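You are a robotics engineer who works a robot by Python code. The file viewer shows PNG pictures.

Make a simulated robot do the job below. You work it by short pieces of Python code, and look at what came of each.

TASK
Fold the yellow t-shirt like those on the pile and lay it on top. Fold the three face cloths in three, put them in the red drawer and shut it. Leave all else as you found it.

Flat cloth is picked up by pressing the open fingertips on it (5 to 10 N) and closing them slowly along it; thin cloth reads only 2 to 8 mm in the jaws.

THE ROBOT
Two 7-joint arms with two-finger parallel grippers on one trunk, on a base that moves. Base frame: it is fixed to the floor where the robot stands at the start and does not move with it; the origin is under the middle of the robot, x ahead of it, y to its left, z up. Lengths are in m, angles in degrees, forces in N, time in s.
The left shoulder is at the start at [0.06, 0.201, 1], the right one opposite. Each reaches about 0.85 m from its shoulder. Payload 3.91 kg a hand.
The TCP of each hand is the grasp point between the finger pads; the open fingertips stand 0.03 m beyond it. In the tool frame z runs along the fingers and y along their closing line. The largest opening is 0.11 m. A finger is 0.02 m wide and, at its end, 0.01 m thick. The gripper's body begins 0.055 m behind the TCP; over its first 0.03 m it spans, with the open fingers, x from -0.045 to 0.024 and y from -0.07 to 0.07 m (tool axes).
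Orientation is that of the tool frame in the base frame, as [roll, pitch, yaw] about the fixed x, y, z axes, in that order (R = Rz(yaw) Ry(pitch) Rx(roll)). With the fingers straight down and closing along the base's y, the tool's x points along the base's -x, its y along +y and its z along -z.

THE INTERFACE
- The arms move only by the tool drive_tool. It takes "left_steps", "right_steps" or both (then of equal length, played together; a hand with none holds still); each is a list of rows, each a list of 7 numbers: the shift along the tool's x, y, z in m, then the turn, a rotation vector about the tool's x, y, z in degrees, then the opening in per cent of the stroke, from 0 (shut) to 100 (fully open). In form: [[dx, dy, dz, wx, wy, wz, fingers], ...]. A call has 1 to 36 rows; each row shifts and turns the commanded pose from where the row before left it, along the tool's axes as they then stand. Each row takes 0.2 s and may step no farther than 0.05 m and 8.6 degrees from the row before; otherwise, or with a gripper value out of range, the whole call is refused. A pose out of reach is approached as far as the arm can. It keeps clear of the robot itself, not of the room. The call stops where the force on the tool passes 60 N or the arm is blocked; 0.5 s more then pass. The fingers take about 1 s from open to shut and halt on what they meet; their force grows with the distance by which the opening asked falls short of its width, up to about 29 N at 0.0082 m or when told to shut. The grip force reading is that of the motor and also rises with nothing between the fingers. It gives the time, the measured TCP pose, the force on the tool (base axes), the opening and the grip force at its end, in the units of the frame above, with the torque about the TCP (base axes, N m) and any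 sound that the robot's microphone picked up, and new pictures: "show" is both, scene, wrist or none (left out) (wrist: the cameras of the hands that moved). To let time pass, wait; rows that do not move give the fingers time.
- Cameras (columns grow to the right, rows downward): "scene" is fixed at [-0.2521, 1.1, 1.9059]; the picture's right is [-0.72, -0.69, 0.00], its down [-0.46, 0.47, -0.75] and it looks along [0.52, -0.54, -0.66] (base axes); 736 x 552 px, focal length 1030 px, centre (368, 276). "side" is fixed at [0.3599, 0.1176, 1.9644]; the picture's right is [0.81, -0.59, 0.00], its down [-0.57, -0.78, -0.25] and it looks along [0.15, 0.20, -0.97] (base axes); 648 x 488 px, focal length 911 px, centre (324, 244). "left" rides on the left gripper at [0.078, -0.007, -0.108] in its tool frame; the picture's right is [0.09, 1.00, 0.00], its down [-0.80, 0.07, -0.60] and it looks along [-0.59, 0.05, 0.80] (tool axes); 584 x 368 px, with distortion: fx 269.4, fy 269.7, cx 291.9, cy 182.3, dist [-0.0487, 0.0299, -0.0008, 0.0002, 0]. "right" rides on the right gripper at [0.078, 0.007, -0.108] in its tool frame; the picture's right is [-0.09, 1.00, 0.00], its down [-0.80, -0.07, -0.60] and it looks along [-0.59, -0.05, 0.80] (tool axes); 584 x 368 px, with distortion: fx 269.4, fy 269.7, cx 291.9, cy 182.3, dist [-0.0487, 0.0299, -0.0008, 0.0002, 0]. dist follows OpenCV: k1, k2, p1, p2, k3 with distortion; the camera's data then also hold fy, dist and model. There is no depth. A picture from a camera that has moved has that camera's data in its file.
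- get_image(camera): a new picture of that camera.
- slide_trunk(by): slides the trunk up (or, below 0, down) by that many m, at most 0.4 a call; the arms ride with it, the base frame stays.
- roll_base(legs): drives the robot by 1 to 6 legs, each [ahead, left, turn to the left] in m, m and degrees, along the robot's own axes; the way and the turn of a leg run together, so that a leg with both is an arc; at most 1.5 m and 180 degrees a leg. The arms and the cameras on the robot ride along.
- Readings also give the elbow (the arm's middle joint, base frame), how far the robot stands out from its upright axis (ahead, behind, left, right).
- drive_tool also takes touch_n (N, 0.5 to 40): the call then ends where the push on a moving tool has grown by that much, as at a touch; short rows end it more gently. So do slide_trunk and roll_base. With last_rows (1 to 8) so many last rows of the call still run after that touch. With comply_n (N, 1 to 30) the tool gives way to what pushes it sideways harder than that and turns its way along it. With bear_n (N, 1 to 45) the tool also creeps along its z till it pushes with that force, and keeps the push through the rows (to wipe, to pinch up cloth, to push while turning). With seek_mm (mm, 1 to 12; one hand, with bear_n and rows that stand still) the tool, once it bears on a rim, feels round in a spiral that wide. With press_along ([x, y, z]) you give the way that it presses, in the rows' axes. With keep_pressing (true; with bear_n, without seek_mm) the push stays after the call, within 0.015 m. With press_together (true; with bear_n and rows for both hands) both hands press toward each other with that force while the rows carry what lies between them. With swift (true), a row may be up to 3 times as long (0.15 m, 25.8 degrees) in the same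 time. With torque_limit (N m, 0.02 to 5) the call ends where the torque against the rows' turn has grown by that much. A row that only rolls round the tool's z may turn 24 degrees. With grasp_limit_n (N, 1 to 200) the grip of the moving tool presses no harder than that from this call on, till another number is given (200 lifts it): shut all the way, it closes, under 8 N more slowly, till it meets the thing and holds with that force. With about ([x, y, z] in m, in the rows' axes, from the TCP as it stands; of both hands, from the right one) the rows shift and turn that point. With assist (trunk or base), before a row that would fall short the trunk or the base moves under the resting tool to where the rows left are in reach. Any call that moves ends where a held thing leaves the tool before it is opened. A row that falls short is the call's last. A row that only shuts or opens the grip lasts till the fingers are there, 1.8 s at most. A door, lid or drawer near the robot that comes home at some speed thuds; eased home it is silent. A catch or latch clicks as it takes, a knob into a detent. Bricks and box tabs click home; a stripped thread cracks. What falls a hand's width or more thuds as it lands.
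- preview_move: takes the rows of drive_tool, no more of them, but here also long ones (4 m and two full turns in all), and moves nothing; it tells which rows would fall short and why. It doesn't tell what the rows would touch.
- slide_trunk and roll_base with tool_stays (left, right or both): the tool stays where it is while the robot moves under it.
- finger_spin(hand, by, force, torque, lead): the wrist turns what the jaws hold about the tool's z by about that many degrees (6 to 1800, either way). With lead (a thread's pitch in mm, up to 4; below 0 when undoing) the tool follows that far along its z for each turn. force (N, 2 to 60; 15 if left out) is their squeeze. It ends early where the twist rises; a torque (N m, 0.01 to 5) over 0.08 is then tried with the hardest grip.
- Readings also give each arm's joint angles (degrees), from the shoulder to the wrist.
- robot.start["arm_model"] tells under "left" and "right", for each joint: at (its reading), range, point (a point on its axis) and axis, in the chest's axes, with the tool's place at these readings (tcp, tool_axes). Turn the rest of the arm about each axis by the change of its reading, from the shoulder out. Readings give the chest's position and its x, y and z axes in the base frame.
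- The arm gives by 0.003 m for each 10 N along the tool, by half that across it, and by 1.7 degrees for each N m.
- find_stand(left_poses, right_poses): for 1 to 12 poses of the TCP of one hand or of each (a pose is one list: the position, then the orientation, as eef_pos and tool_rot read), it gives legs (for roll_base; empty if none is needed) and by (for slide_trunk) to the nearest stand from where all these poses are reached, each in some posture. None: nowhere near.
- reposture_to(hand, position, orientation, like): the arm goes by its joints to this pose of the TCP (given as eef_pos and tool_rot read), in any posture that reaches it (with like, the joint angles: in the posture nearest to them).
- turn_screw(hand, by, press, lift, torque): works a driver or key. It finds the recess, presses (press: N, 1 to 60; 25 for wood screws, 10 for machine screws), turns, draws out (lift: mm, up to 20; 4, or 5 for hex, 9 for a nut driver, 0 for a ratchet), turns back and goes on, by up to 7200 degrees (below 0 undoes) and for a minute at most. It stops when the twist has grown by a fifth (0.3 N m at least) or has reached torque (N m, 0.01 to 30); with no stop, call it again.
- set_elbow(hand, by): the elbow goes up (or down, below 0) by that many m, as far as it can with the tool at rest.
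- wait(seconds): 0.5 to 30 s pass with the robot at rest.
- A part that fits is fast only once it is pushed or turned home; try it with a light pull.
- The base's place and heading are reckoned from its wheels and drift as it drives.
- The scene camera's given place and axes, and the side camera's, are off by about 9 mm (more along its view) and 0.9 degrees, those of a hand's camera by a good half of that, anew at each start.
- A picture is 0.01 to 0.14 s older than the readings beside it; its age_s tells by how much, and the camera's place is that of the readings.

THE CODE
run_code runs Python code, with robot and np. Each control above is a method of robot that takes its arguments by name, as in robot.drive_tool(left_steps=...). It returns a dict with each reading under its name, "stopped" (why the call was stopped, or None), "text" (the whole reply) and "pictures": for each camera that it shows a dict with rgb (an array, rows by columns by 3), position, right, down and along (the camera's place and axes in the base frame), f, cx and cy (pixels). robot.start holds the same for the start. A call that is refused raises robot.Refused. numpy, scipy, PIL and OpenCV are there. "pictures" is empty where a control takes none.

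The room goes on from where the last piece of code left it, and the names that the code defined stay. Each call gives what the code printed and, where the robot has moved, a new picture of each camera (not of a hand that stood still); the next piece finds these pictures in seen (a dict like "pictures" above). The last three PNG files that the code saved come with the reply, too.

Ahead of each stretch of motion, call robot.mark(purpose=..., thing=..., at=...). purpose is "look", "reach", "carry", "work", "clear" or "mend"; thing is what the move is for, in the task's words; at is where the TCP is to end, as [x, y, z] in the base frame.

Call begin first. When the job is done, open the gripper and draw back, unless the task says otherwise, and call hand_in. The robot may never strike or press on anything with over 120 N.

Request:
begin()

```text
The code runs in /workdir/runs/start0.
t: 0.0
left_eef_pos: [0.3913, 0.4148, 0.9918]
left_tool_rot: [-179.9, -0.1, 179.9]
left_ft_force: [0.0, 0.0, 0.0]
left_wrist_torque: [0.0, 0.0, 0.0]
left_finger_gap: 0.11
left_gripper_force: 0.0
left_joint angles: [19.8, 8.9, -2.2, 95.0, -19.5, 69.5, -16.2]
left_elbow: [0.109, 0.333, 1.307]
right_eef_pos: [0.3039, 0.0559, 1.0029]
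right_tool_rot: [-180.0, -0.1, 180.0]
right_ft_force: [0.0, 0.0, 0.0]
right_wrist_torque: [0.0, 0.0, 0.0]
right_finger_gap: 0.11
right_gripper_force: 0.1
right_joint angles: [-48.8, 26.6, 4.3, 101.9, -14.9, 68.5, 60.5]
right_elbow: [0.16, -0.198, 1.3229]
trunk travel left (down, up): [-0.444, 0.146]
robot x, y, heading: [0.0018, -0.0026, -0.0]
stands out: [0.44, 0.29, 0.48, 0.3]
chest position: [0.0013, 0.0009, 0.9993]
chest axes: [[1.0, 0.0, -0.0013], [0.0, 1.0, -0.001], [0.0013, 0.001, 1.0]]
at 0 s; pictures: scene, right, left, side
```

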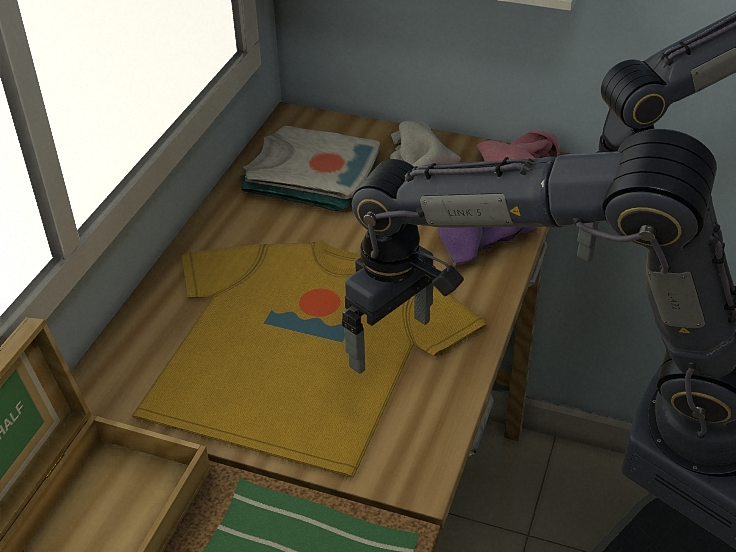

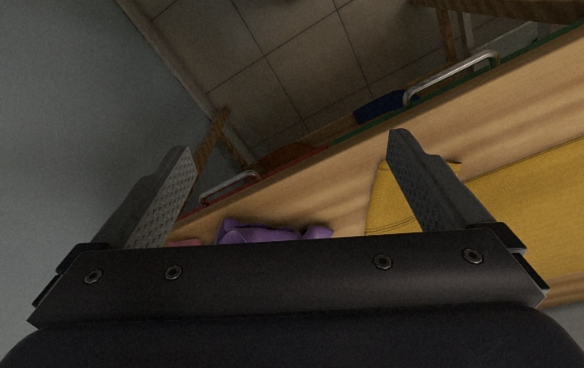

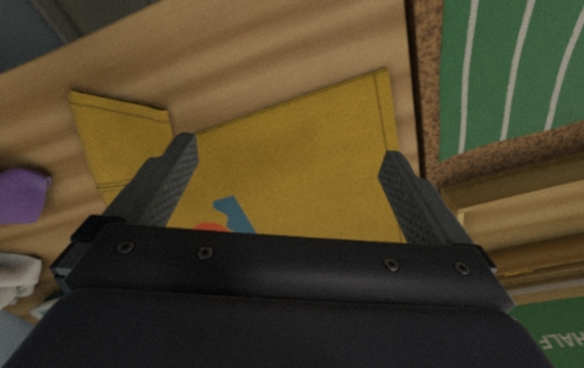

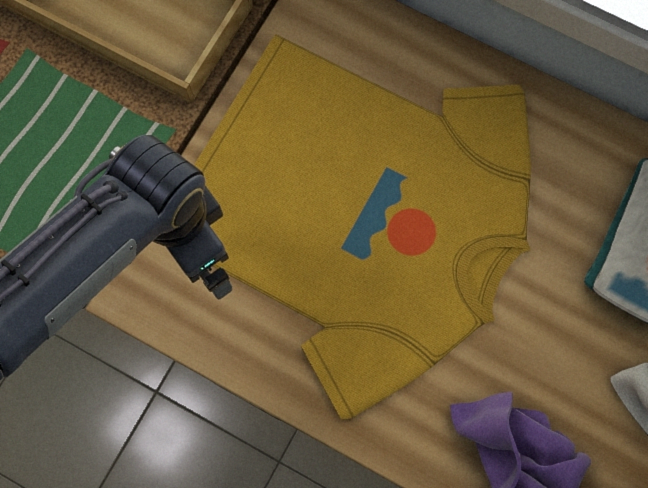

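```python
from PIL import Image
import cv2, json
S=robot.start
print(S.keys())
for k,v in S.items():
    if k not in('pictures','text'): print(k,v)
for c,p in S['pictures'].items():
    print(c,{k:v for k,v in p.items() if k!='rgb'})
def save(rgb,name,box=None,s=2,gain=1.0):
    a=np.asarray(rgb)
    if box: a=a[box[1]:box[3],box[0]:box[2]]
    if gain!=1: a=np.clip(255*(a/255.)**(1/gain),0,255).astype(np.uint8)
    Image.fromarray(a).resize((int(a.shape[1]*s),int(a.shape[0]*s)),Image.LANCZOS).save(name)
save(S['pictures']['scene']['rgb'],'a.png',(220,80,580,290),4,1.4)
save(S['pictures']['scene']['rgb'],'b.png',None,2,1.4)
save(S['pictures']['side']['rgb'],'c.png',None,2,1.3)
```

```text
dict_keys(['stopped', 'text', 't', 'left_eef_pos', 'left_tool_rot', 'left_ft_force', 'left_wrist_torque', 'left_finger_gap', 'left_gripper_force', 'left_joint angles', 'left_elbow', 'right_eef_pos', 'right_tool_rot', 'right_ft_force', 'right_wrist_torque', 'right_finger_gap', 'right_gripper_force', 'right_joint angles', 'right_elbow', 'trunk travel left (down, up)', 'robot x, y, heading', 'stands out', 'chest position', 'chest axes', 'pictures', 'arm_model'])
stopped None
t 0.0
left_eef_pos [0.3913, 0.4148, 0.9918]
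left_tool_rot [-179.9, -0.1, 179.9]
left_ft_force [0.0, 0.0, 0.0]
left_wrist_torque [0.0, 0.0, 0.0]
left_finger_gap 0.11
left_gripper_force 0.0
left_joint angles [19.8, 8.9, -2.2, 95.0, -19.5, 69.5, -16.2]
left_elbow [0.109, 0.333, 1.307]
right_eef_pos [0.3039, 0.0559, 1.0029]
right_tool_rot [-180.0, -0.1, 180.0]
right_ft_force [0.0, 0.0, 0.0]
right_wrist_torque [0.0, 0.0, 0.0]
right_finger_gap 0.11
right_gripper_force 0.1
right_joint angles [-48.8, 26.6, 4.3, 101.9, -14.9, 68.5, 60.5]
right_elbow [0.16, -0.198, 1.3229]
trunk travel left (down, up) [-0.444, 0.146]
robot x, y, heading [0.0018, -0.0026, -0.0]
stands out [0.44, 0.29, 0.48, 0.3]
chest position [0.0013, 0.0009, 0.9993]
chest axes [[1.0, 0.0, -0.0013], [0.0, 1.0, -0.001], [0.0013, 0.001, 1.0]]
arm_model {'left': {'at': [19.82, 8.9, -2.18, 94.96, -19.48, 69.49, -16.19], 'range': [[-129.0, 129.0], [-84.0, 118.0], [-147.0, 147.0], [2.0, 152.0], [-164.0, 164.0], [-115.0, 115.0], [-172.0, 172.0]], 'point': [[0.0589, 0.1454, -0.1507], [0.0587, 0.2004, 0.0005], [0.0734, 0.2396, 0.0928], [0.1075, 0.3312, 0.3083], [0.1974, 0.3573, 0.2735], [0.3884, 0.4126, 0.1995], [0.3885, 0.4126, 0.1295]], 'axis': [[-0.0012, 0.3419, 0.9397], [-0.3386, 0.8841, -0.3221], [-0.1445, -0.3871, -0.9107], [-0.3737, 0.8735, -0.3121], [-0.9003, -0.2606, 0.3486], [-0.2779, 0.9606, 0.0004], [-0.0017, -0.001, 1.0]], 'slides': [False, False, False, False, False, False, False], 'tcp': [0.3888, 0.4127, -0.0055], 'tool_axes': [[-1.0, 0.001, -0.0017], [0.001, 1.0, 0.001], [0.0017, 0.001, -1.0]]}, 'right': {'at': [-48.83, 26.6, 4.33, 101.89, -14.9, 68.54, 60.53], 'range': [[-129.0, 129.0], [-84.0, 118.0], [-147.0, 147.0], [2.0, 152.0], [-164.0, 164.0], [-115.0, 115.0], [-172.0, 172.0]], 'point': [[0.0589, -0.1471, -0.151], [0.0587, -0.2024, 0.0001], [0.0885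, -0.2015, 0.097], [0.1579, -0.1994, 0.3232], [0.2037, -0.1184, 0.2869], [0.301, 0.0536, 0.2097], [0.3011, 0.0537, 0.1397]], 'axis': [[0.0012, 0.3439, -0.939], [-0.7531, 0.6182, 0.2254], [0.2935, 0.009, 0.9559], [-0.7954, 0.5571, 0.2389], [0.4586, 0.8108, -0.3639], [-0.8706, 0.4921, -0.0006], [0.0016, 0.0016, -1.0]], 'slides': [False, False, False, False, False, False, False], 'tcp': [0.3013, 0.0539, 0.0047], 'tool_axes': [[-1.0, 0.0002, -0.0016], [0.0002, 1.0, 0.0016], [0.0016, 0.0016, -1.0]]}}
scene {'position': array([-0.2521,  1.1   ,  1.9059]), 'right': array([-0.7199, -0.694 ,  0.    ]), 'down': array([-0.456 ,  0.473 , -0.7539]), 'along': array([ 0.5232, -0.5427, -0.657 ]), 'f': 1030.0, 'cx': 368.0, 'cy': 276.0, 'age_s': 0.019}
right {'position': array([0.2256, 0.0626, 1.1116]), 'right': array([ 8.800e-02,  9.961e-01, -2.000e-04]), 'down': array([ 0.8018, -0.0706,  0.5935]), 'along': array([ 0.5912, -0.0523, -0.8049]), 'f': 269.4, 'cx': 291.9, 'cy': 182.3, 'fy': 269.7, 'dist': array([-0.0487,  0.0299, -0.0008,  0.0002,  0.    ]), 'model': 'radial', 'age_s': 0.031}
left {'position': array([0.3137, 0.4085, 1.1011]), 'right': array([-8.770e-02,  9.961e-01, -5.000e-04]), 'down': array([0.8016, 0.0709, 0.5937]), 'along': array([ 0.5914,  0.0516, -0.8047]), 'f': 269.4, 'cx': 291.9, 'cy': 182.3, 'fy': 269.7, 'dist': array([-0.0487,  0.0299, -0.0008,  0.0002,  0.    ]), 'model': 'radial', 'age_s': 0.037}
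side {'position': array([0.3599, 0.1176, 1.9644]), 'right': array([ 0.8084, -0.5887,  0.    ]), 'down': array([-0.5696, -0.7822, -0.2524]), 'along': array([ 0.1486,  0.2041, -0.9676]), 'f': 910.6, 'cx': 324.0, 'cy': 244.0, 'age_s': 0.025}
at 0 s; pictures: a.png, b.png, c.png
```

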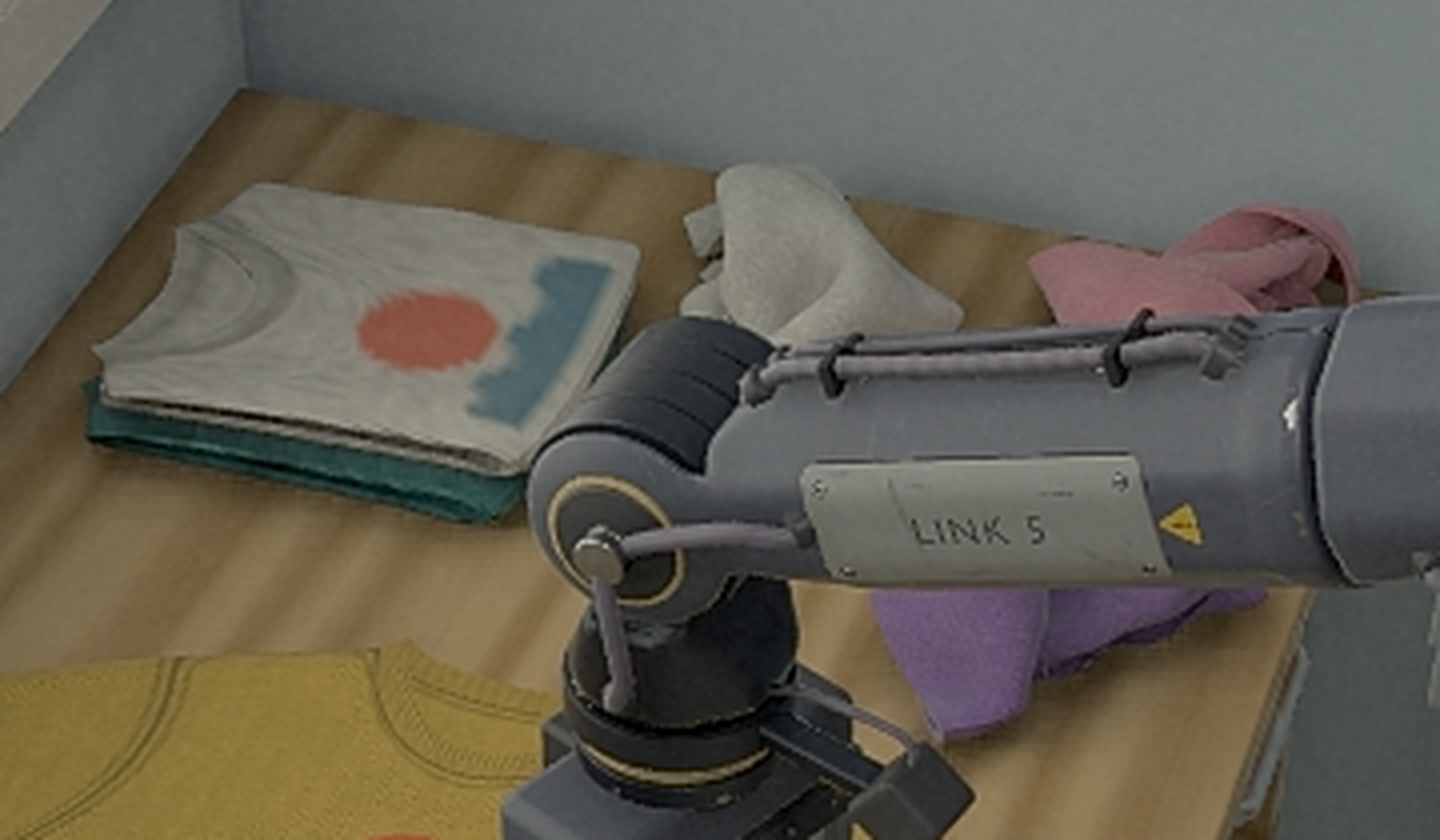

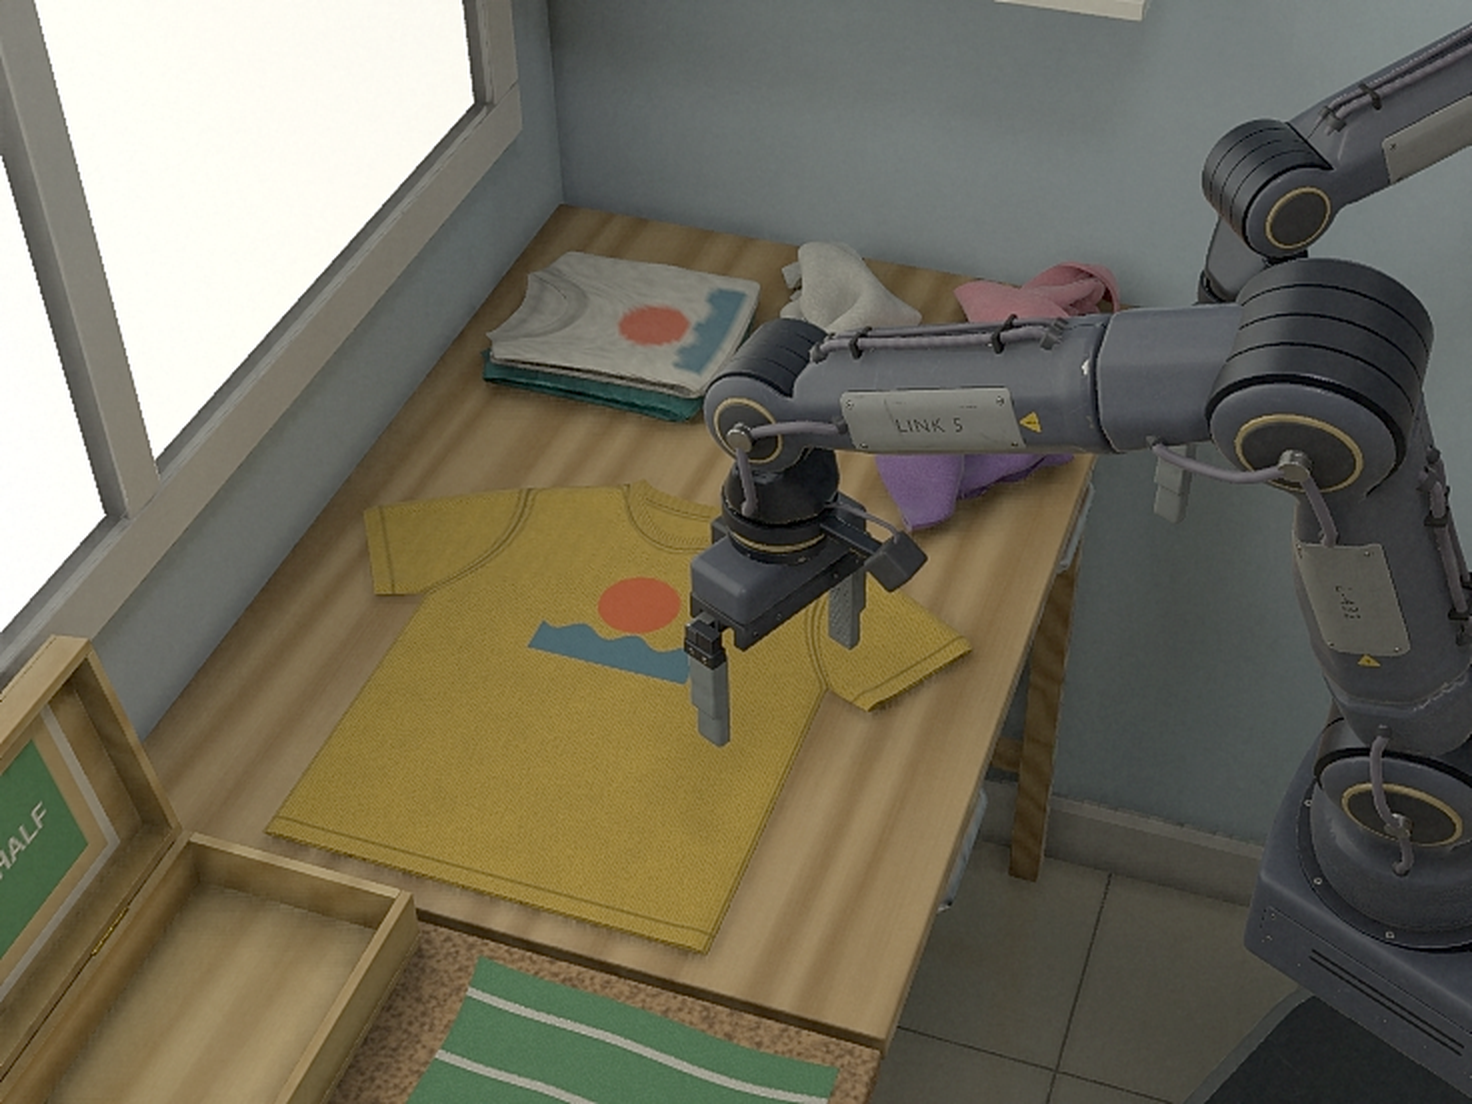

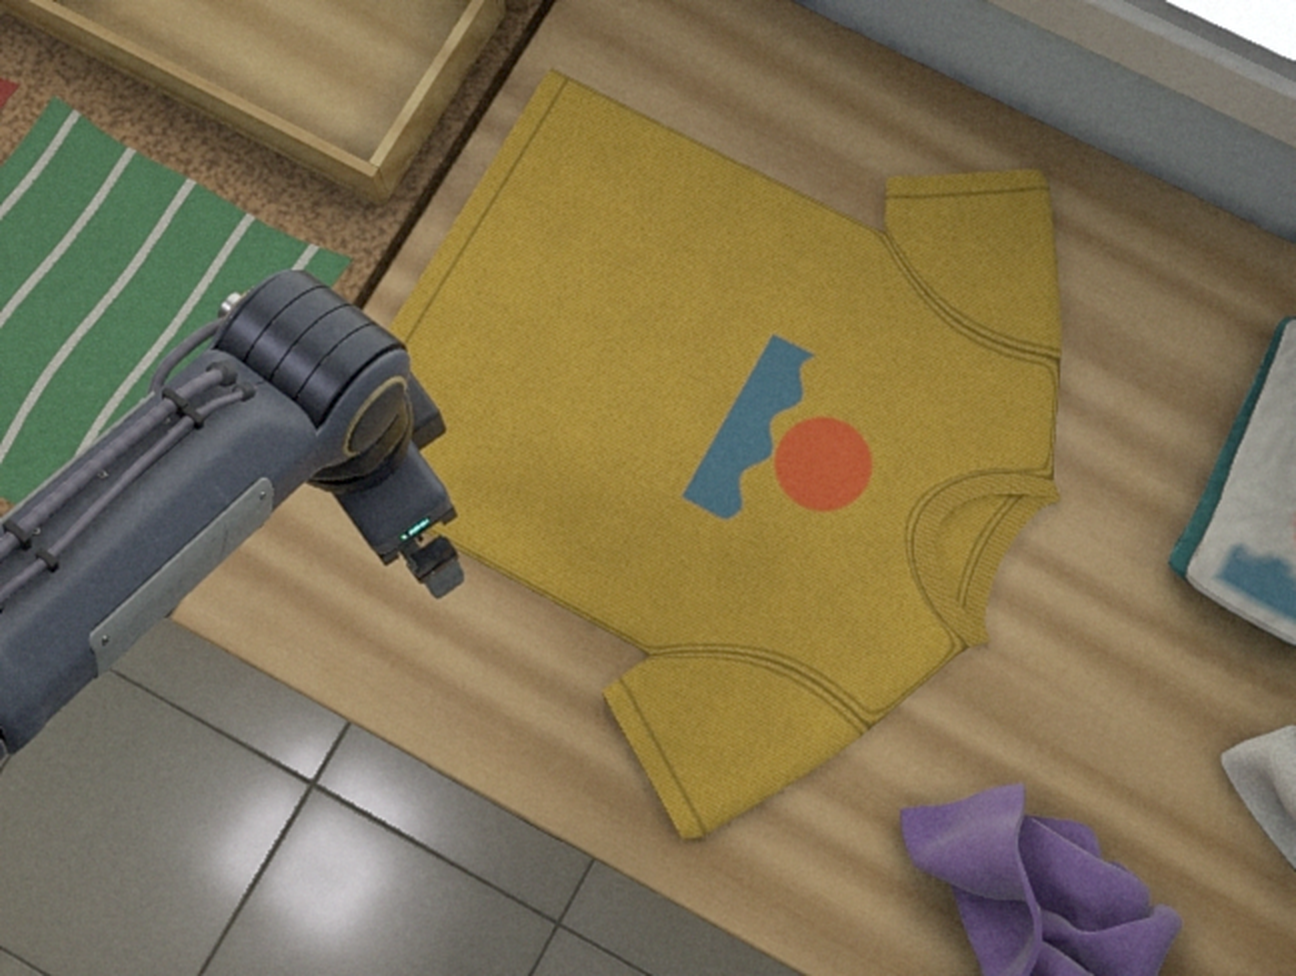

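```python
P0=S['pictures']
def ray(p,u,v):
    if 'dist' in p:
        K=np.array([[p['f'],0,p['cx']],[0,p['fy'],p['cy']],[0,0,1]])
        x,y=cv2.undistortPoints(np.array([[[u,v]]],float),K,np.array(p['dist'],float))[0,0]
    else: x,y=(u-p['cx'])/p['f'],(v-p['cy'])/p['f']
    d=x*np.array(p['right'])+y*np.array(p['down'])+np.array(p['along'])
    return np.array(p['position'],float),d/np.linalg.norm(d)
def onz(p,u,v,z):
    o,d=ray(p,u,v); return o+d*(z-o[2])/d[2]
def tri(*obs):
    A=np.zeros((3,3));b=np.zeros(3);R=[]
    for p,u,v in obs:
        o,d=ray(p,u,v);M=np.eye(3)-np.outer(d,d);A+=M;b+=M@o;R.append((o,M))
    X=np.linalg.solve(A,b)
    return X,[round(float(np.linalg.norm(M@(X-o))),4) for o,M in R]
def proj(p,X):
    X=np.atleast_2d(np.array(X,float))-np.array(p['position'])
    c=np.stack([X@np.array(p['right']),X@np.array(p['down']),X@np.array(p['along'])],1)
    x,y=c[:,0]/c[:,2],c[:,1]/c[:,2]
    if 'dist' in p:
        k1,k2,p1,p2,k3=p['dist'];r2=x*x+y*y;k=1+k1*r2+k2*r2*r2+k3*r2**3
        x,y=x*k+2*p1*x*y+p2*(r2+2*x*x),y*k+p1*(r2+2*y*y)+2*p2*x*y
        return np.stack([p['cx']+p['f']*x,p['cy']+p['fy']*y],1)
    return np.stack([p['cx']+p['f']*x,p['cy']+p['f']*y],1)
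np.set_printoptions(precision=4,suppress=True,linewidth=160)
sc,sd=P0['scene'],P0['side']
pairs={'hem far':((133,416),(277,35.5)),'far sleeve top':((182.5,254.5),(522.5,85)),'far sleeve bot':((187.5,297.5),(443,89.5)),'near sleeve top':((485.5,324.5),(343,419)),'near sleeve bot':((433.5,355),(302,346.5)),'sun':((320,302.5),(411.5,232)),'wave corner':((264,322.5),(386,167.5)),'collar far':((320,240),(529.5,248))}
for k,(a,b) in pairs.items(): print(k,tri((sc,*a),(sd,*b)))
print(tri((sc,353,475),(P0['left'],387,67)))
print(tri((sc,485.5,324.5),(sd,343,419),(P0['left'],68,90)))
print(tri((sc,433.5,355),(sd,302,346.5),(P0['left'],168,110)))
save(P0['right']['rgb'],'a.png',None,2.5,1.8)
save(P0['left']['rgb'],'b.png',None,2.5,1.4)
```

```text
hem far (array([0.6568, 0.6393, 0.8091]), [0.0051, 0.0051])
far sleeve top (array([0.8791, 0.3767, 0.8192]), [0.0072, 0.0072])
far sleeve bot (array([0.7895, 0.4363, 0.8178]), [0.0058, 0.0058])
near sleeve top (array([0.4159, 0.1601, 0.8159]), [0.0085, 0.0085])
near sleeve bot (array([0.4287, 0.264 , 0.8165]), [0.0071, 0.0071])
sun (array([0.6315, 0.3012, 0.8185]), [0.0071, 0.0071])
wave corner (array([0.6589, 0.3921, 0.8193]), [0.006, 0.006])
collar far (array([0.7419, 0.1941, 0.8195]), [0.0069, 0.0069])
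(array([0.3614, 0.5043, 0.819 ]), [0.0096, 0.0096])
(array([0.4206, 0.1619, 0.808 ]), [0.0139, 0.0042, 0.01])
(array([0.4323, 0.2689, 0.8128]), [0.0131, 0.0028, 0.012])
at 0 s; pictures: a.png, b.png
```

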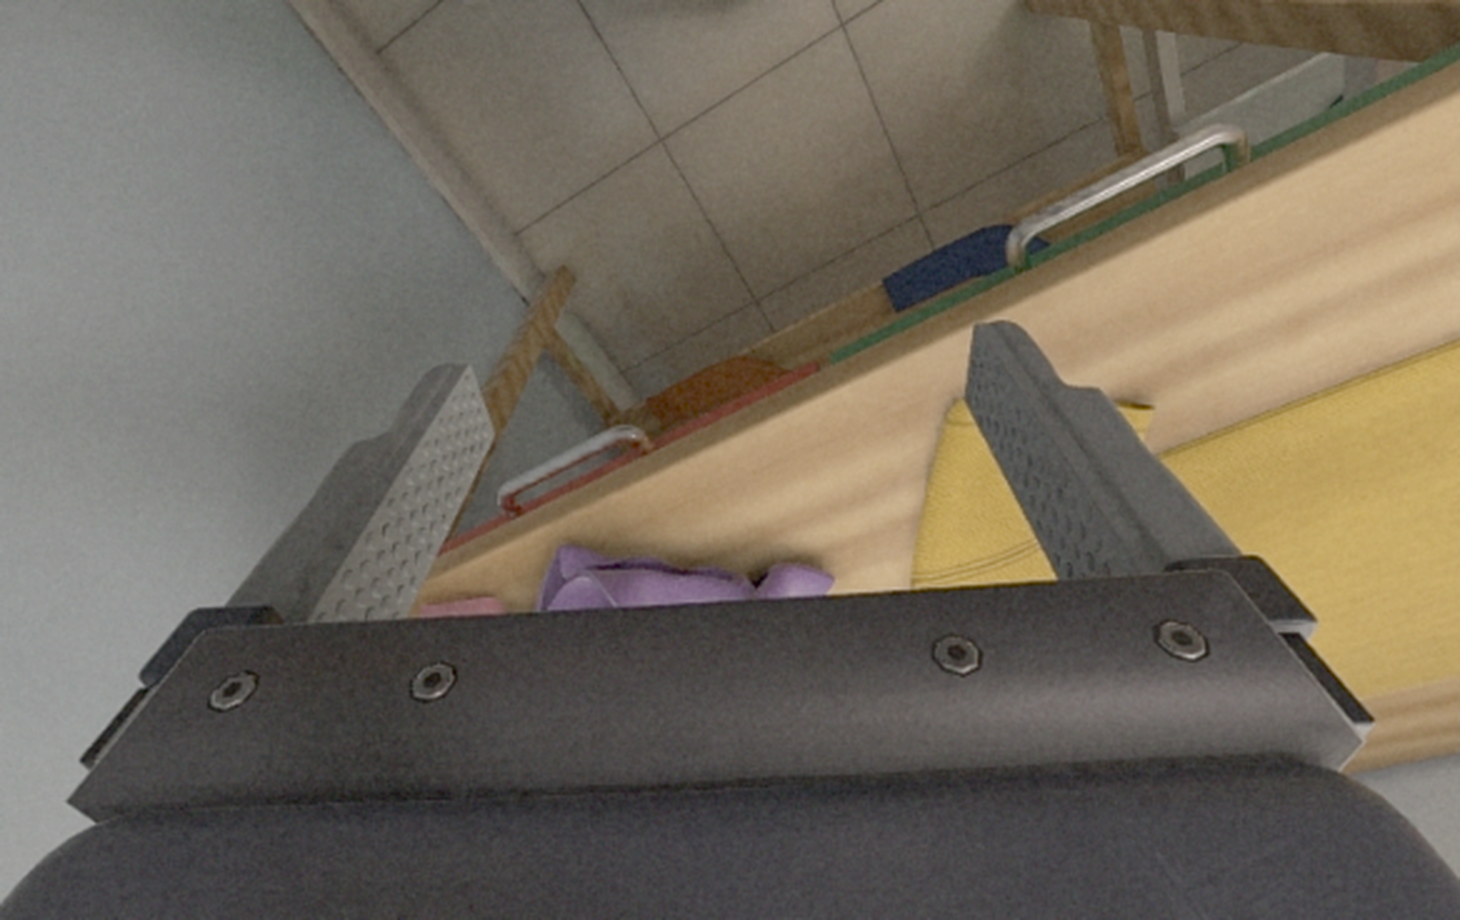

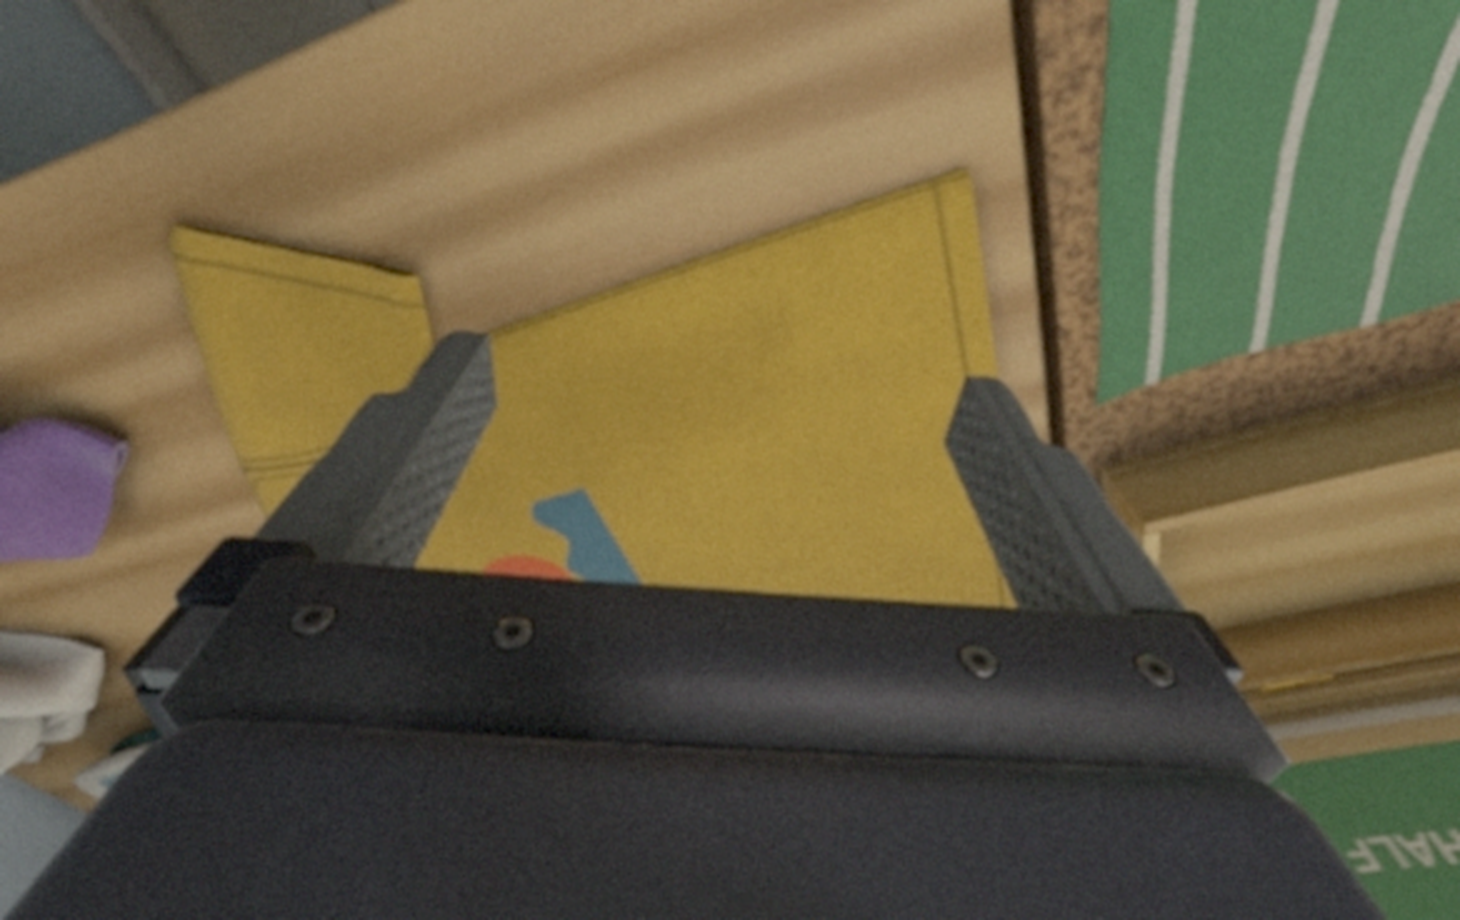

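```python
from scipy.spatial.transform import Rotation as Rot
from scipy.optimize import least_squares
def adj(p,d):
    q=dict(p);R=Rot.from_rotvec(d[3:6]).as_matrix()
    q['position']=np.array(p['position'])+d[:3]
    for k in('right','down','along'): q[k]=R@np.array(p[k])
    return q
obs={ # flat points
'hemfar':{'scene':(133,416),'side':(277,35.5)},
'fst':{'scene':(182.5,254.5),'side':(522.5,85)},
'fsb':{'scene':(187.5,297.5),'side':(443,89.5)},
'nst':{'scene':(485.5,324.5),'side':(342,419),'left':(68.5,90.5)},
'nsb':{'scene':(433.5,355),'side':(302,346.5),'left':(167,110),'right':(461.5,162.5)},
'sun':{'scene':(320,302.5),'side':(411.5,232)},
'wave':{'scene':(264,322.5),'side':(386,167.5)},
'wave2':{'side':(341.5,248),'left':(233,195.5),'scene':(343,341)},
'col':{'scene':(320,240),'side':(529.5,248)},
'hemnear':{'scene':(354,475.5),'left':(387,67.5)},
'shoulder':{'side':(435.5,362.5),'left':(98,186),'right':(365,234.5)},
}
cams=['scene','side','left','right'];names=list(obs)
def res(x):
    r=[];z=x[24]
    C={c:adj(P0[c],x[6*i:6*i+6]) for i,c in enumerate(cams)}
    for i,c in enumerate(cams):
        s=1 if i<2 else .55
        r+=list(x[6*i:6*i+3]/(.006*s))+list(x[6*i+3:6*i+6]/(np.radians(.55)*s))
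    for j,n in enumerate(names):
        X=[*x[25+2*j:27+2*j],z]
        for c,uv in obs[n].items(): r+=list((proj(C[c],X)[0]-uv)/1.0)
    return np.array(r)
x0=np.r_[np.zeros(24),.815,np.concatenate([onz(P0[list(obs[n])[0]],*list(obs[n].values())[0],.815)[:2] for n in names])]
so=least_squares(res,x0);x=so.x
print(x[:24].reshape(4,6),x[24],so.cost)
for j,n in enumerate(names):print(n,x[25+2*j:27+2*j])
print(res(x)[24:].round(1))
D={c:x[6*i:6*i+6] for i,c in enumerate(cams)}
sc=adj(P0['scene'],D['scene']);sd=adj(P0['side'],D['side'])
ZT=x[24]-.003
for n,(c,u,v) in {'front1':(sd,87,308),'front2':(sd,404,487),'frontL':(sc,441,519),'frontR':(sc,548,226),'backR':(sc,281,102),'backL':(sc,72,372),'back1':(sd,396,0),'back2':(sd,647,121),'left1':(sd,277,0),'left2':(sd,182,152),'right':(sc,563,153)}.items(): print(n,onz(c,u,v,ZT))
```

```text
[[ 0.0047  0.0004 -0.0012  0.0125 -0.0077  0.0018]
 [ 0.0003 -0.0019  0.0048  0.0047 -0.0011 -0.0072]
 [-0.0031 -0.0003  0.0011 -0.0032  0.0002  0.0038]
 [ 0.0017  0.0008 -0.0022  0.0009  0.0014 -0.0008]] 0.8062965007132574 11.245510831728058
hemfar [0.669  0.6505]
fst [0.8978 0.3845]
fsb [0.8061 0.4452]
nst [0.425  0.1687]
nsb [0.4383 0.2738]
sun [0.645  0.3094]
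wave [0.6736 0.401 ]
wave2 [0.5578 0.3462]
col [0.7569 0.2002]
hemnear [0.3697 0.5124]
shoulder [0.563  0.1544]
[ 0.5 -1.2 -0.9 -0.7 -0.6 -0.1 -0.1  0.6  0.1  0.4  0.2 -0.   0.2 -0.6  0.1  0.1  0.4 -0.3  0.3  0.5 -0.6 -0.6 -0.4 -0.2 -0.3  0.9 -0.1  0.2  0.1  0.1  0.1
  1.   0.6  0.   0.7  0.4  0.2 -0.6 -0.6  0.6  0.4 -0.3 -0.1 -0.4 -0.4 -0.4  0.  -0.3 -0.1  0.5 -0.3  1.5  0.5 -1.1]
front1 [0.2434 0.4803 0.8033]
front2 [0.4372 0.0572 0.8033]
frontL [0.2415 0.4838 0.8033]
frontR [ 0.5018 -0.0937  0.8033]
backR [ 1.133  -0.052   0.8033]
backL [0.8056 0.662  0.8033]
back1 [0.8391 0.5945 0.8033]
back2 [1.0029 0.2428 0.8033]
left1 [0.7027 0.6956 0.8033]
left2 [0.4641 0.5854 0.8033]
right [ 0.6125 -0.2895  0.8033]
at 0 s; pictures: none, as the robot has not moved
```

```python
TH=np.radians(24.5)
RT=Rot.from_euler('z',TH).as_matrix()
def T2B(p): return RT@np.array(p,float)
def B2T(p): return RT.T@np.array(p,float)
from PIL import ImageDraw
def cam(name,p=None):
    p=p if p is not None else robot.get_image(camera=name)
    if 'pictures' in p: p=p['pictures'][name]
    if name in('scene','side'): return adj(p,D[name])
    return p
def ortho(p,z,ur=(0.33,1.07),vr=(-0.57,0.45),res=0.0008,gain=1.4,grid=0.05,name=None,marks=None):
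    us=np.arange(ur[1],ur[0],-res);vs=np.arange(vr[1],vr[0],-res)
    V,U=np.meshgrid(vs,us)
    X=np.stack([U.ravel(),V.ravel(),np.full(U.size,z)],1)@RT.T
    uv=proj(p,X).astype(np.float32)
    bad=(X-p['position'])@p['along']<0.02; uv[bad]=-10
    im=cv2.remap(np.asarray(p['rgb']),uv[:,0].reshape(U.shape),uv[:,1].reshape(U.shape),cv2.INTER_CUBIC)
    im=np.clip(255*(im/255.)**(1/gain),0,255).astype(np.uint8)
    I=Image.fromarray(im)
    if grid:
        d=ImageDraw.Draw(I,'RGBA')
        for u in np.arange(np.ceil(ur[0]/grid)*grid,ur[1],grid):
            y=(ur[1]-u)/res;d.line([(0,y),(I.width,y)],fill=(255,255,255,60));d.text((2,y),'%.2f'%u,fill=(0,255,255,255))
        for v in np.arange(np.ceil(vr[0]/grid)*grid,vr[1],grid):
            xx=(vr[1]-v)/res;d.line([(xx,0),(xx,I.height)],fill=(255,255,255,60));d.text((xx+2,2),'%.2f'%v,fill=(0,255,255,255))
        for m in marks or []:
            y=(ur[1]-m[0])/res;xx=(vr[1]-m[1])/res;d.ellipse([xx-4,y-4,xx+4,y+4],outline=(255,0,0,255),width=2)
    if name:I.save(name)
    return I
ortho(sd,.806,name='a.png');ortho(sc,.806,name='b.png');ortho(sc,.84,(0.65,1.05),(-.55,-.15),0.0004,name='c.png')
for j,n in enumerate(names):print(n,B2T([*x[25+2*j:27+2*j],0]))
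```

```text
hemfar [0.8785 0.3145 0.    ]
fst [ 0.9764 -0.0225  0.    ]
fsb [0.9181 0.0708 0.    ]
nst [ 0.4567 -0.0227  0.    ]
nsb [0.5124 0.0674 0.    ]
sun [0.7152 0.0141 0.    ]
wave [0.7792 0.0856 0.    ]
wave2 [0.6511 0.0837 0.    ]
col [ 0.7718 -0.1317  0.    ]
hemnear [0.5489 0.313  0.    ]
shoulder [ 0.5763 -0.093   0.    ]
at 0 s; pictures: a.png, b.png, c.png
```

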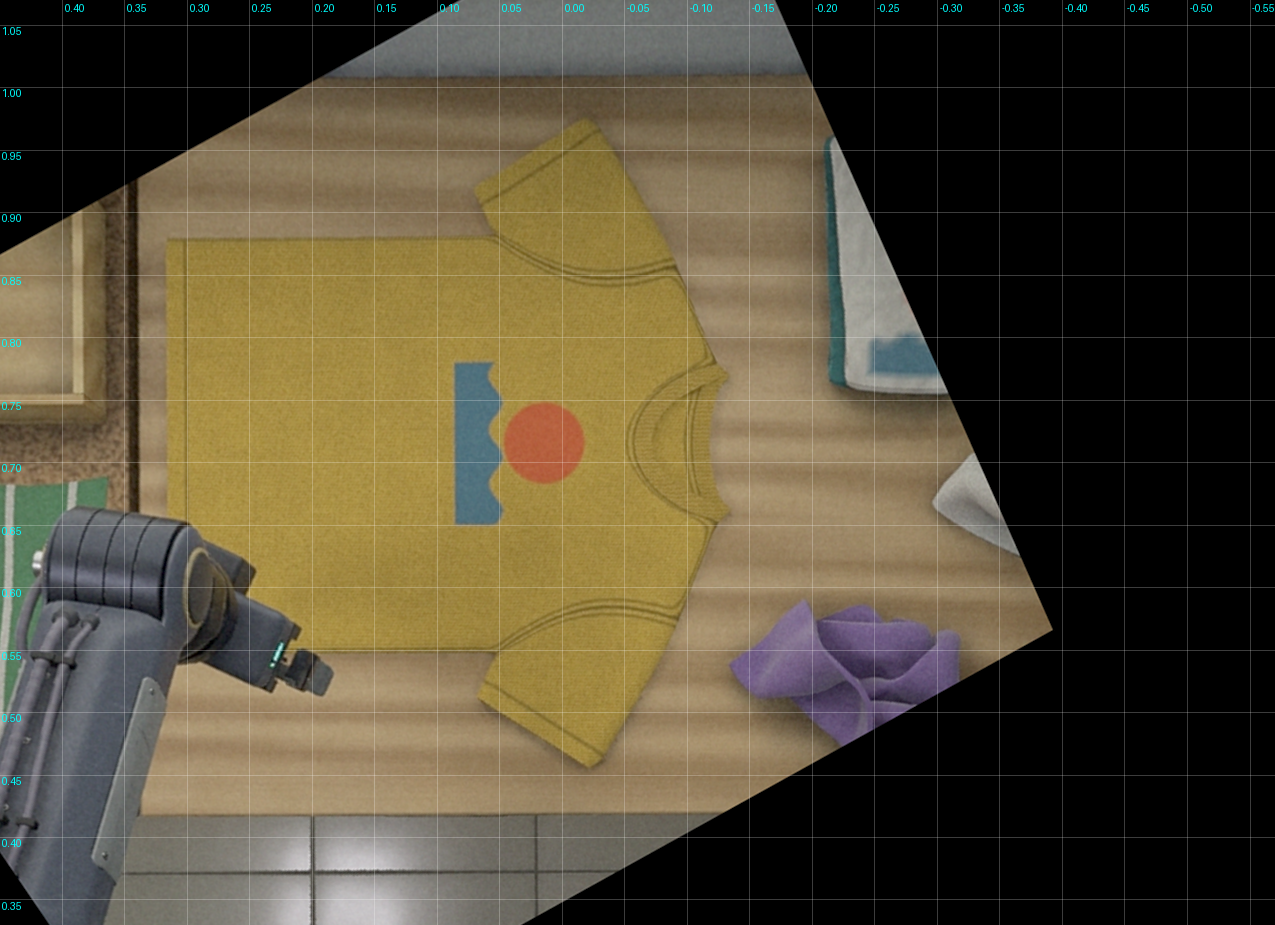

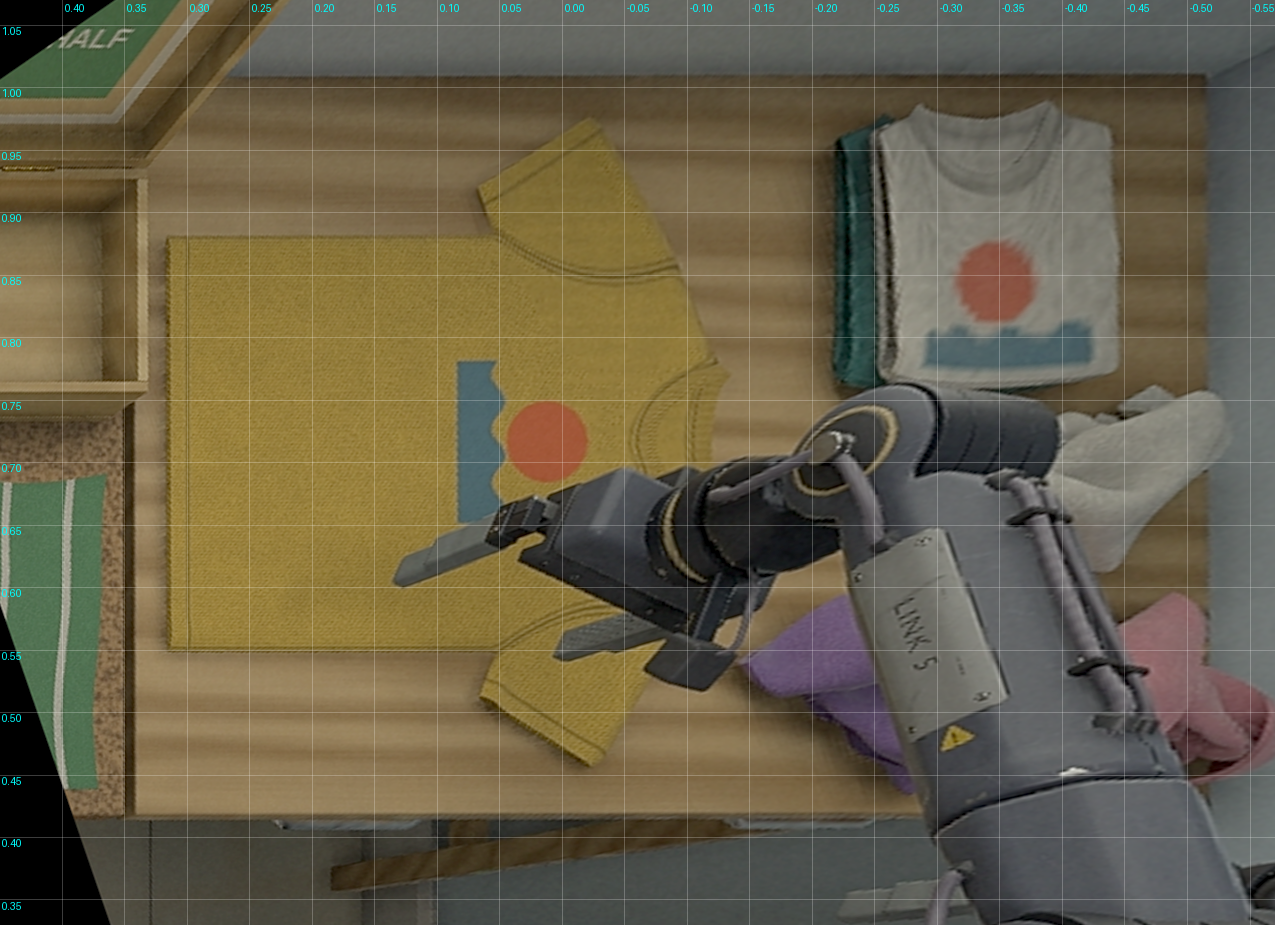

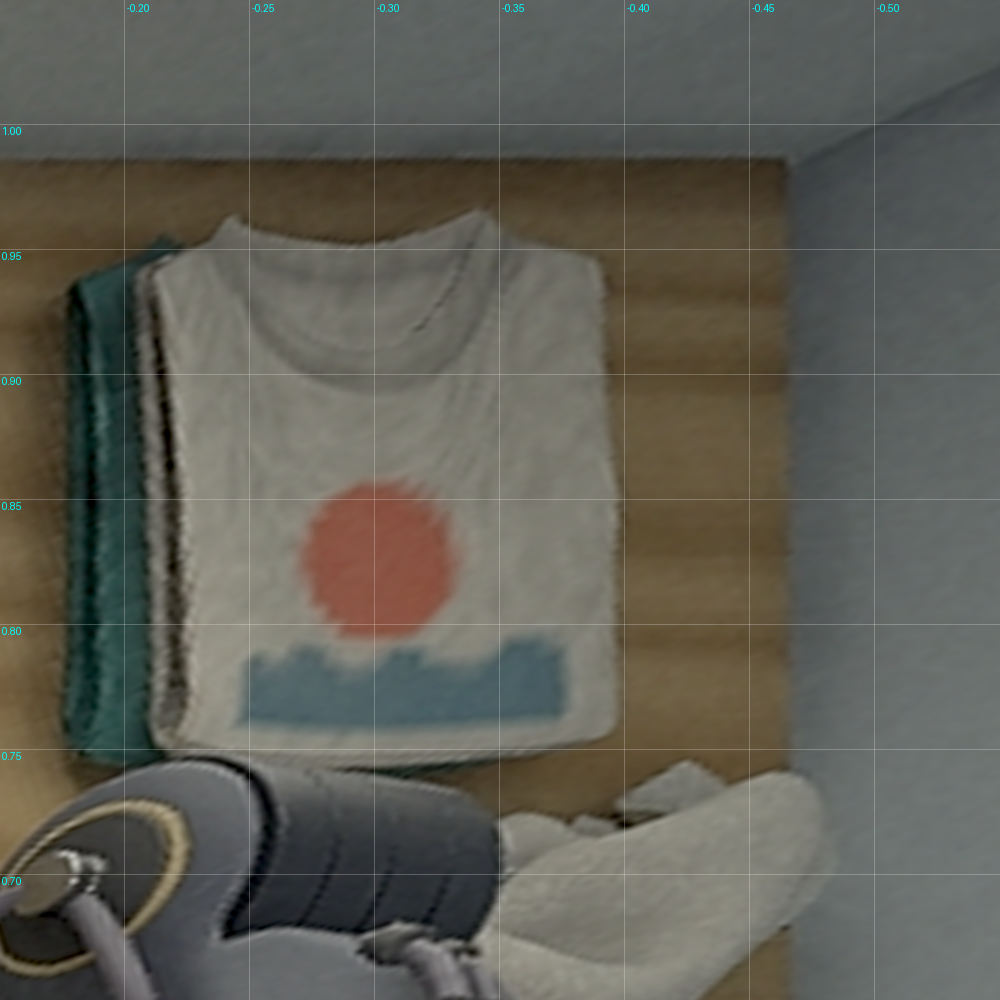

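```python
rc=adj(P0['right'],D['right']);lc=adj(P0['left'],D['left'])
def onplane(p,u,v,axis,val):
    o,d=ray(p,u,v);o=B2T(o);d=B2T(d);return o+d*(val-o[axis])/d[axis]
print('foot R',B2T(onz(rc,227,107,0)),B2T(onz(sc,511,438,0)))
for uv in[(220,135),(248,168),(200,160)]:print('side str',onplane(rc,*uv,1,-0.485))
for z in (0.15,.2,.25,.3):print('shelf',z,B2T(onz(rc,353,113,z)),B2T(onz(rc,455,62,z)),B2T(onz(rc,260,160,z)),B2T(onz(rc,400,90,z)))
for z in (.2,.25,.3,.35):print('base',z,onz(sc,655,496,z),onz(sc,600,550,z))
for z in (.75,.8,.85):print('chest',z,onz(sc,624,470,z),onz(sc,636,425,z),onz(sc,660,375,z),onz(sc,735,525,z))
for uv in [(328,148),(333,144),(176,219),(583,20)]:print('drawer bottom',onplane(rc,*uv,0,0.425))
print('handles',B2T(tri((rc,405,97),(sc,489,397))[0]),B2T(tri((rc,494,52),(sc,471,452))[0]),B2T(tri((rc,253,172),(sc,532,284))[0]),B2T(tri((rc,200,198),(sc,545,244))[0]))
for uv in [(260,65),(130,204),(0,337),(258,42),(237,52)]: print('window',onplane(sc,*uv,0,1.01))
for uv in [(572,9),(500,0)]: print('wall thing',onplane(sc,*uv,1,-0.515),onplane(sc,*uv,1,-0.35))
print('box',[B2T(tri((sc,*a),(sd,*b))[0]) for a,b in [((206,447),(188,85))]])
print('pile',B2T(tri((sc,350,197),(sd,593,288))[0]),B2T(tri((sc,345,210),(sd,586,283))[0]))
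save(sd['rgb'],'a.png',(420,180,560,340),7,1.3)
save(rc['rgb'],'b.png',(170,0,584,230),3.5,2.2)
save(sc['rgb'],'c.png',(420,200,736,552),3,2.2)
```

```text
foot R [ 0.4602 -0.4827  0.    ] [ 0.4667 -0.4911  0.    ]
side str [ 0.4889 -0.485   0.2124]
side str [ 0.665  -0.485   0.1998]
side str [ 0.4646 -0.485   0.4212]
shelf 0.15 [ 0.6806 -0.0276  0.15  ] [0.6814 0.3423 0.15  ] [ 0.6807 -0.443   0.15  ] [0.6827 0.1517 0.15  ]
shelf 0.2 [ 0.6572 -0.0281  0.2   ] [0.6581 0.3226 0.2   ] [ 0.6574 -0.4218  0.2   ] [0.6592 0.1419 0.2   ]
shelf 0.25 [ 0.6339 -0.0286  0.25  ] [0.6347 0.3028 0.25  ] [ 0.634  -0.4006  0.25  ] [0.6358 0.1321 0.25  ]
shelf 0.3 [ 0.6106 -0.029   0.3   ] [0.6113 0.2831 0.3   ] [ 0.6107 -0.3794  0.3   ] [0.6124 0.1223 0.3   ]
base 0.2 [ 0.2339 -0.191   0.2   ] [ 0.2415 -0.0099  0.2   ]
base 0.25 [ 0.2198 -0.1531  0.25  ] [0.2271 0.0226 0.25  ]
base 0.3 [ 0.2057 -0.1152  0.3   ] [0.2128 0.0552 0.3   ]
base 0.35 [ 0.1916 -0.0774  0.35  ] [0.1985 0.0878 0.35  ]
chest 0.75 [0.1339 0.2171 0.75  ] [0.1669 0.1362 0.75  ] [0.1954 0.0267 0.75  ] [-0.0234  0.1935  0.75  ]
chest 0.8 [0.1173 0.2554 0.8   ] [0.149  0.1779 0.8   ] [0.1762 0.0732 0.8   ] [-0.0331  0.2328  0.8   ]
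chest 0.85 [0.1008 0.2936 0.85  ] [0.1311 0.2197 0.85  ] [0.157  0.1197 0.85  ] [-0.0428  0.272   0.85  ]
drawer bottom [ 0.425  -0.0851  0.766 ]
drawer bottom [ 0.425  -0.0766  0.7617]
drawer bottom [ 0.425  -0.3866  0.7593]
drawer bottom [0.425  0.2352 0.7546]
handles [0.429  0.0435 0.7198] [0.425  0.1618 0.7267] [ 0.4226 -0.2195  0.7321] [ 0.4259 -0.3428  0.7236]
window [ 1.01   -0.4407  0.9286]
window [1.01   0.043  0.9504]
window [1.01   0.3733 0.9733]
window [ 1.01   -0.4413  0.9762]
window [ 1.01   -0.3555  1.0008]
wall thing [ 0.4539 -0.515   1.0934] [ 0.4312 -0.35    1.1761]
wall thing [ 0.578  -0.515   1.0909] [ 0.5427 -0.35    1.1738]
box [array([0.7358, 0.3658, 0.8525])]
pile [ 0.7524 -0.2232  0.8357] [ 0.7611 -0.2165  0.8108]
at 0 s; pictures: a.png, b.png, c.png
```

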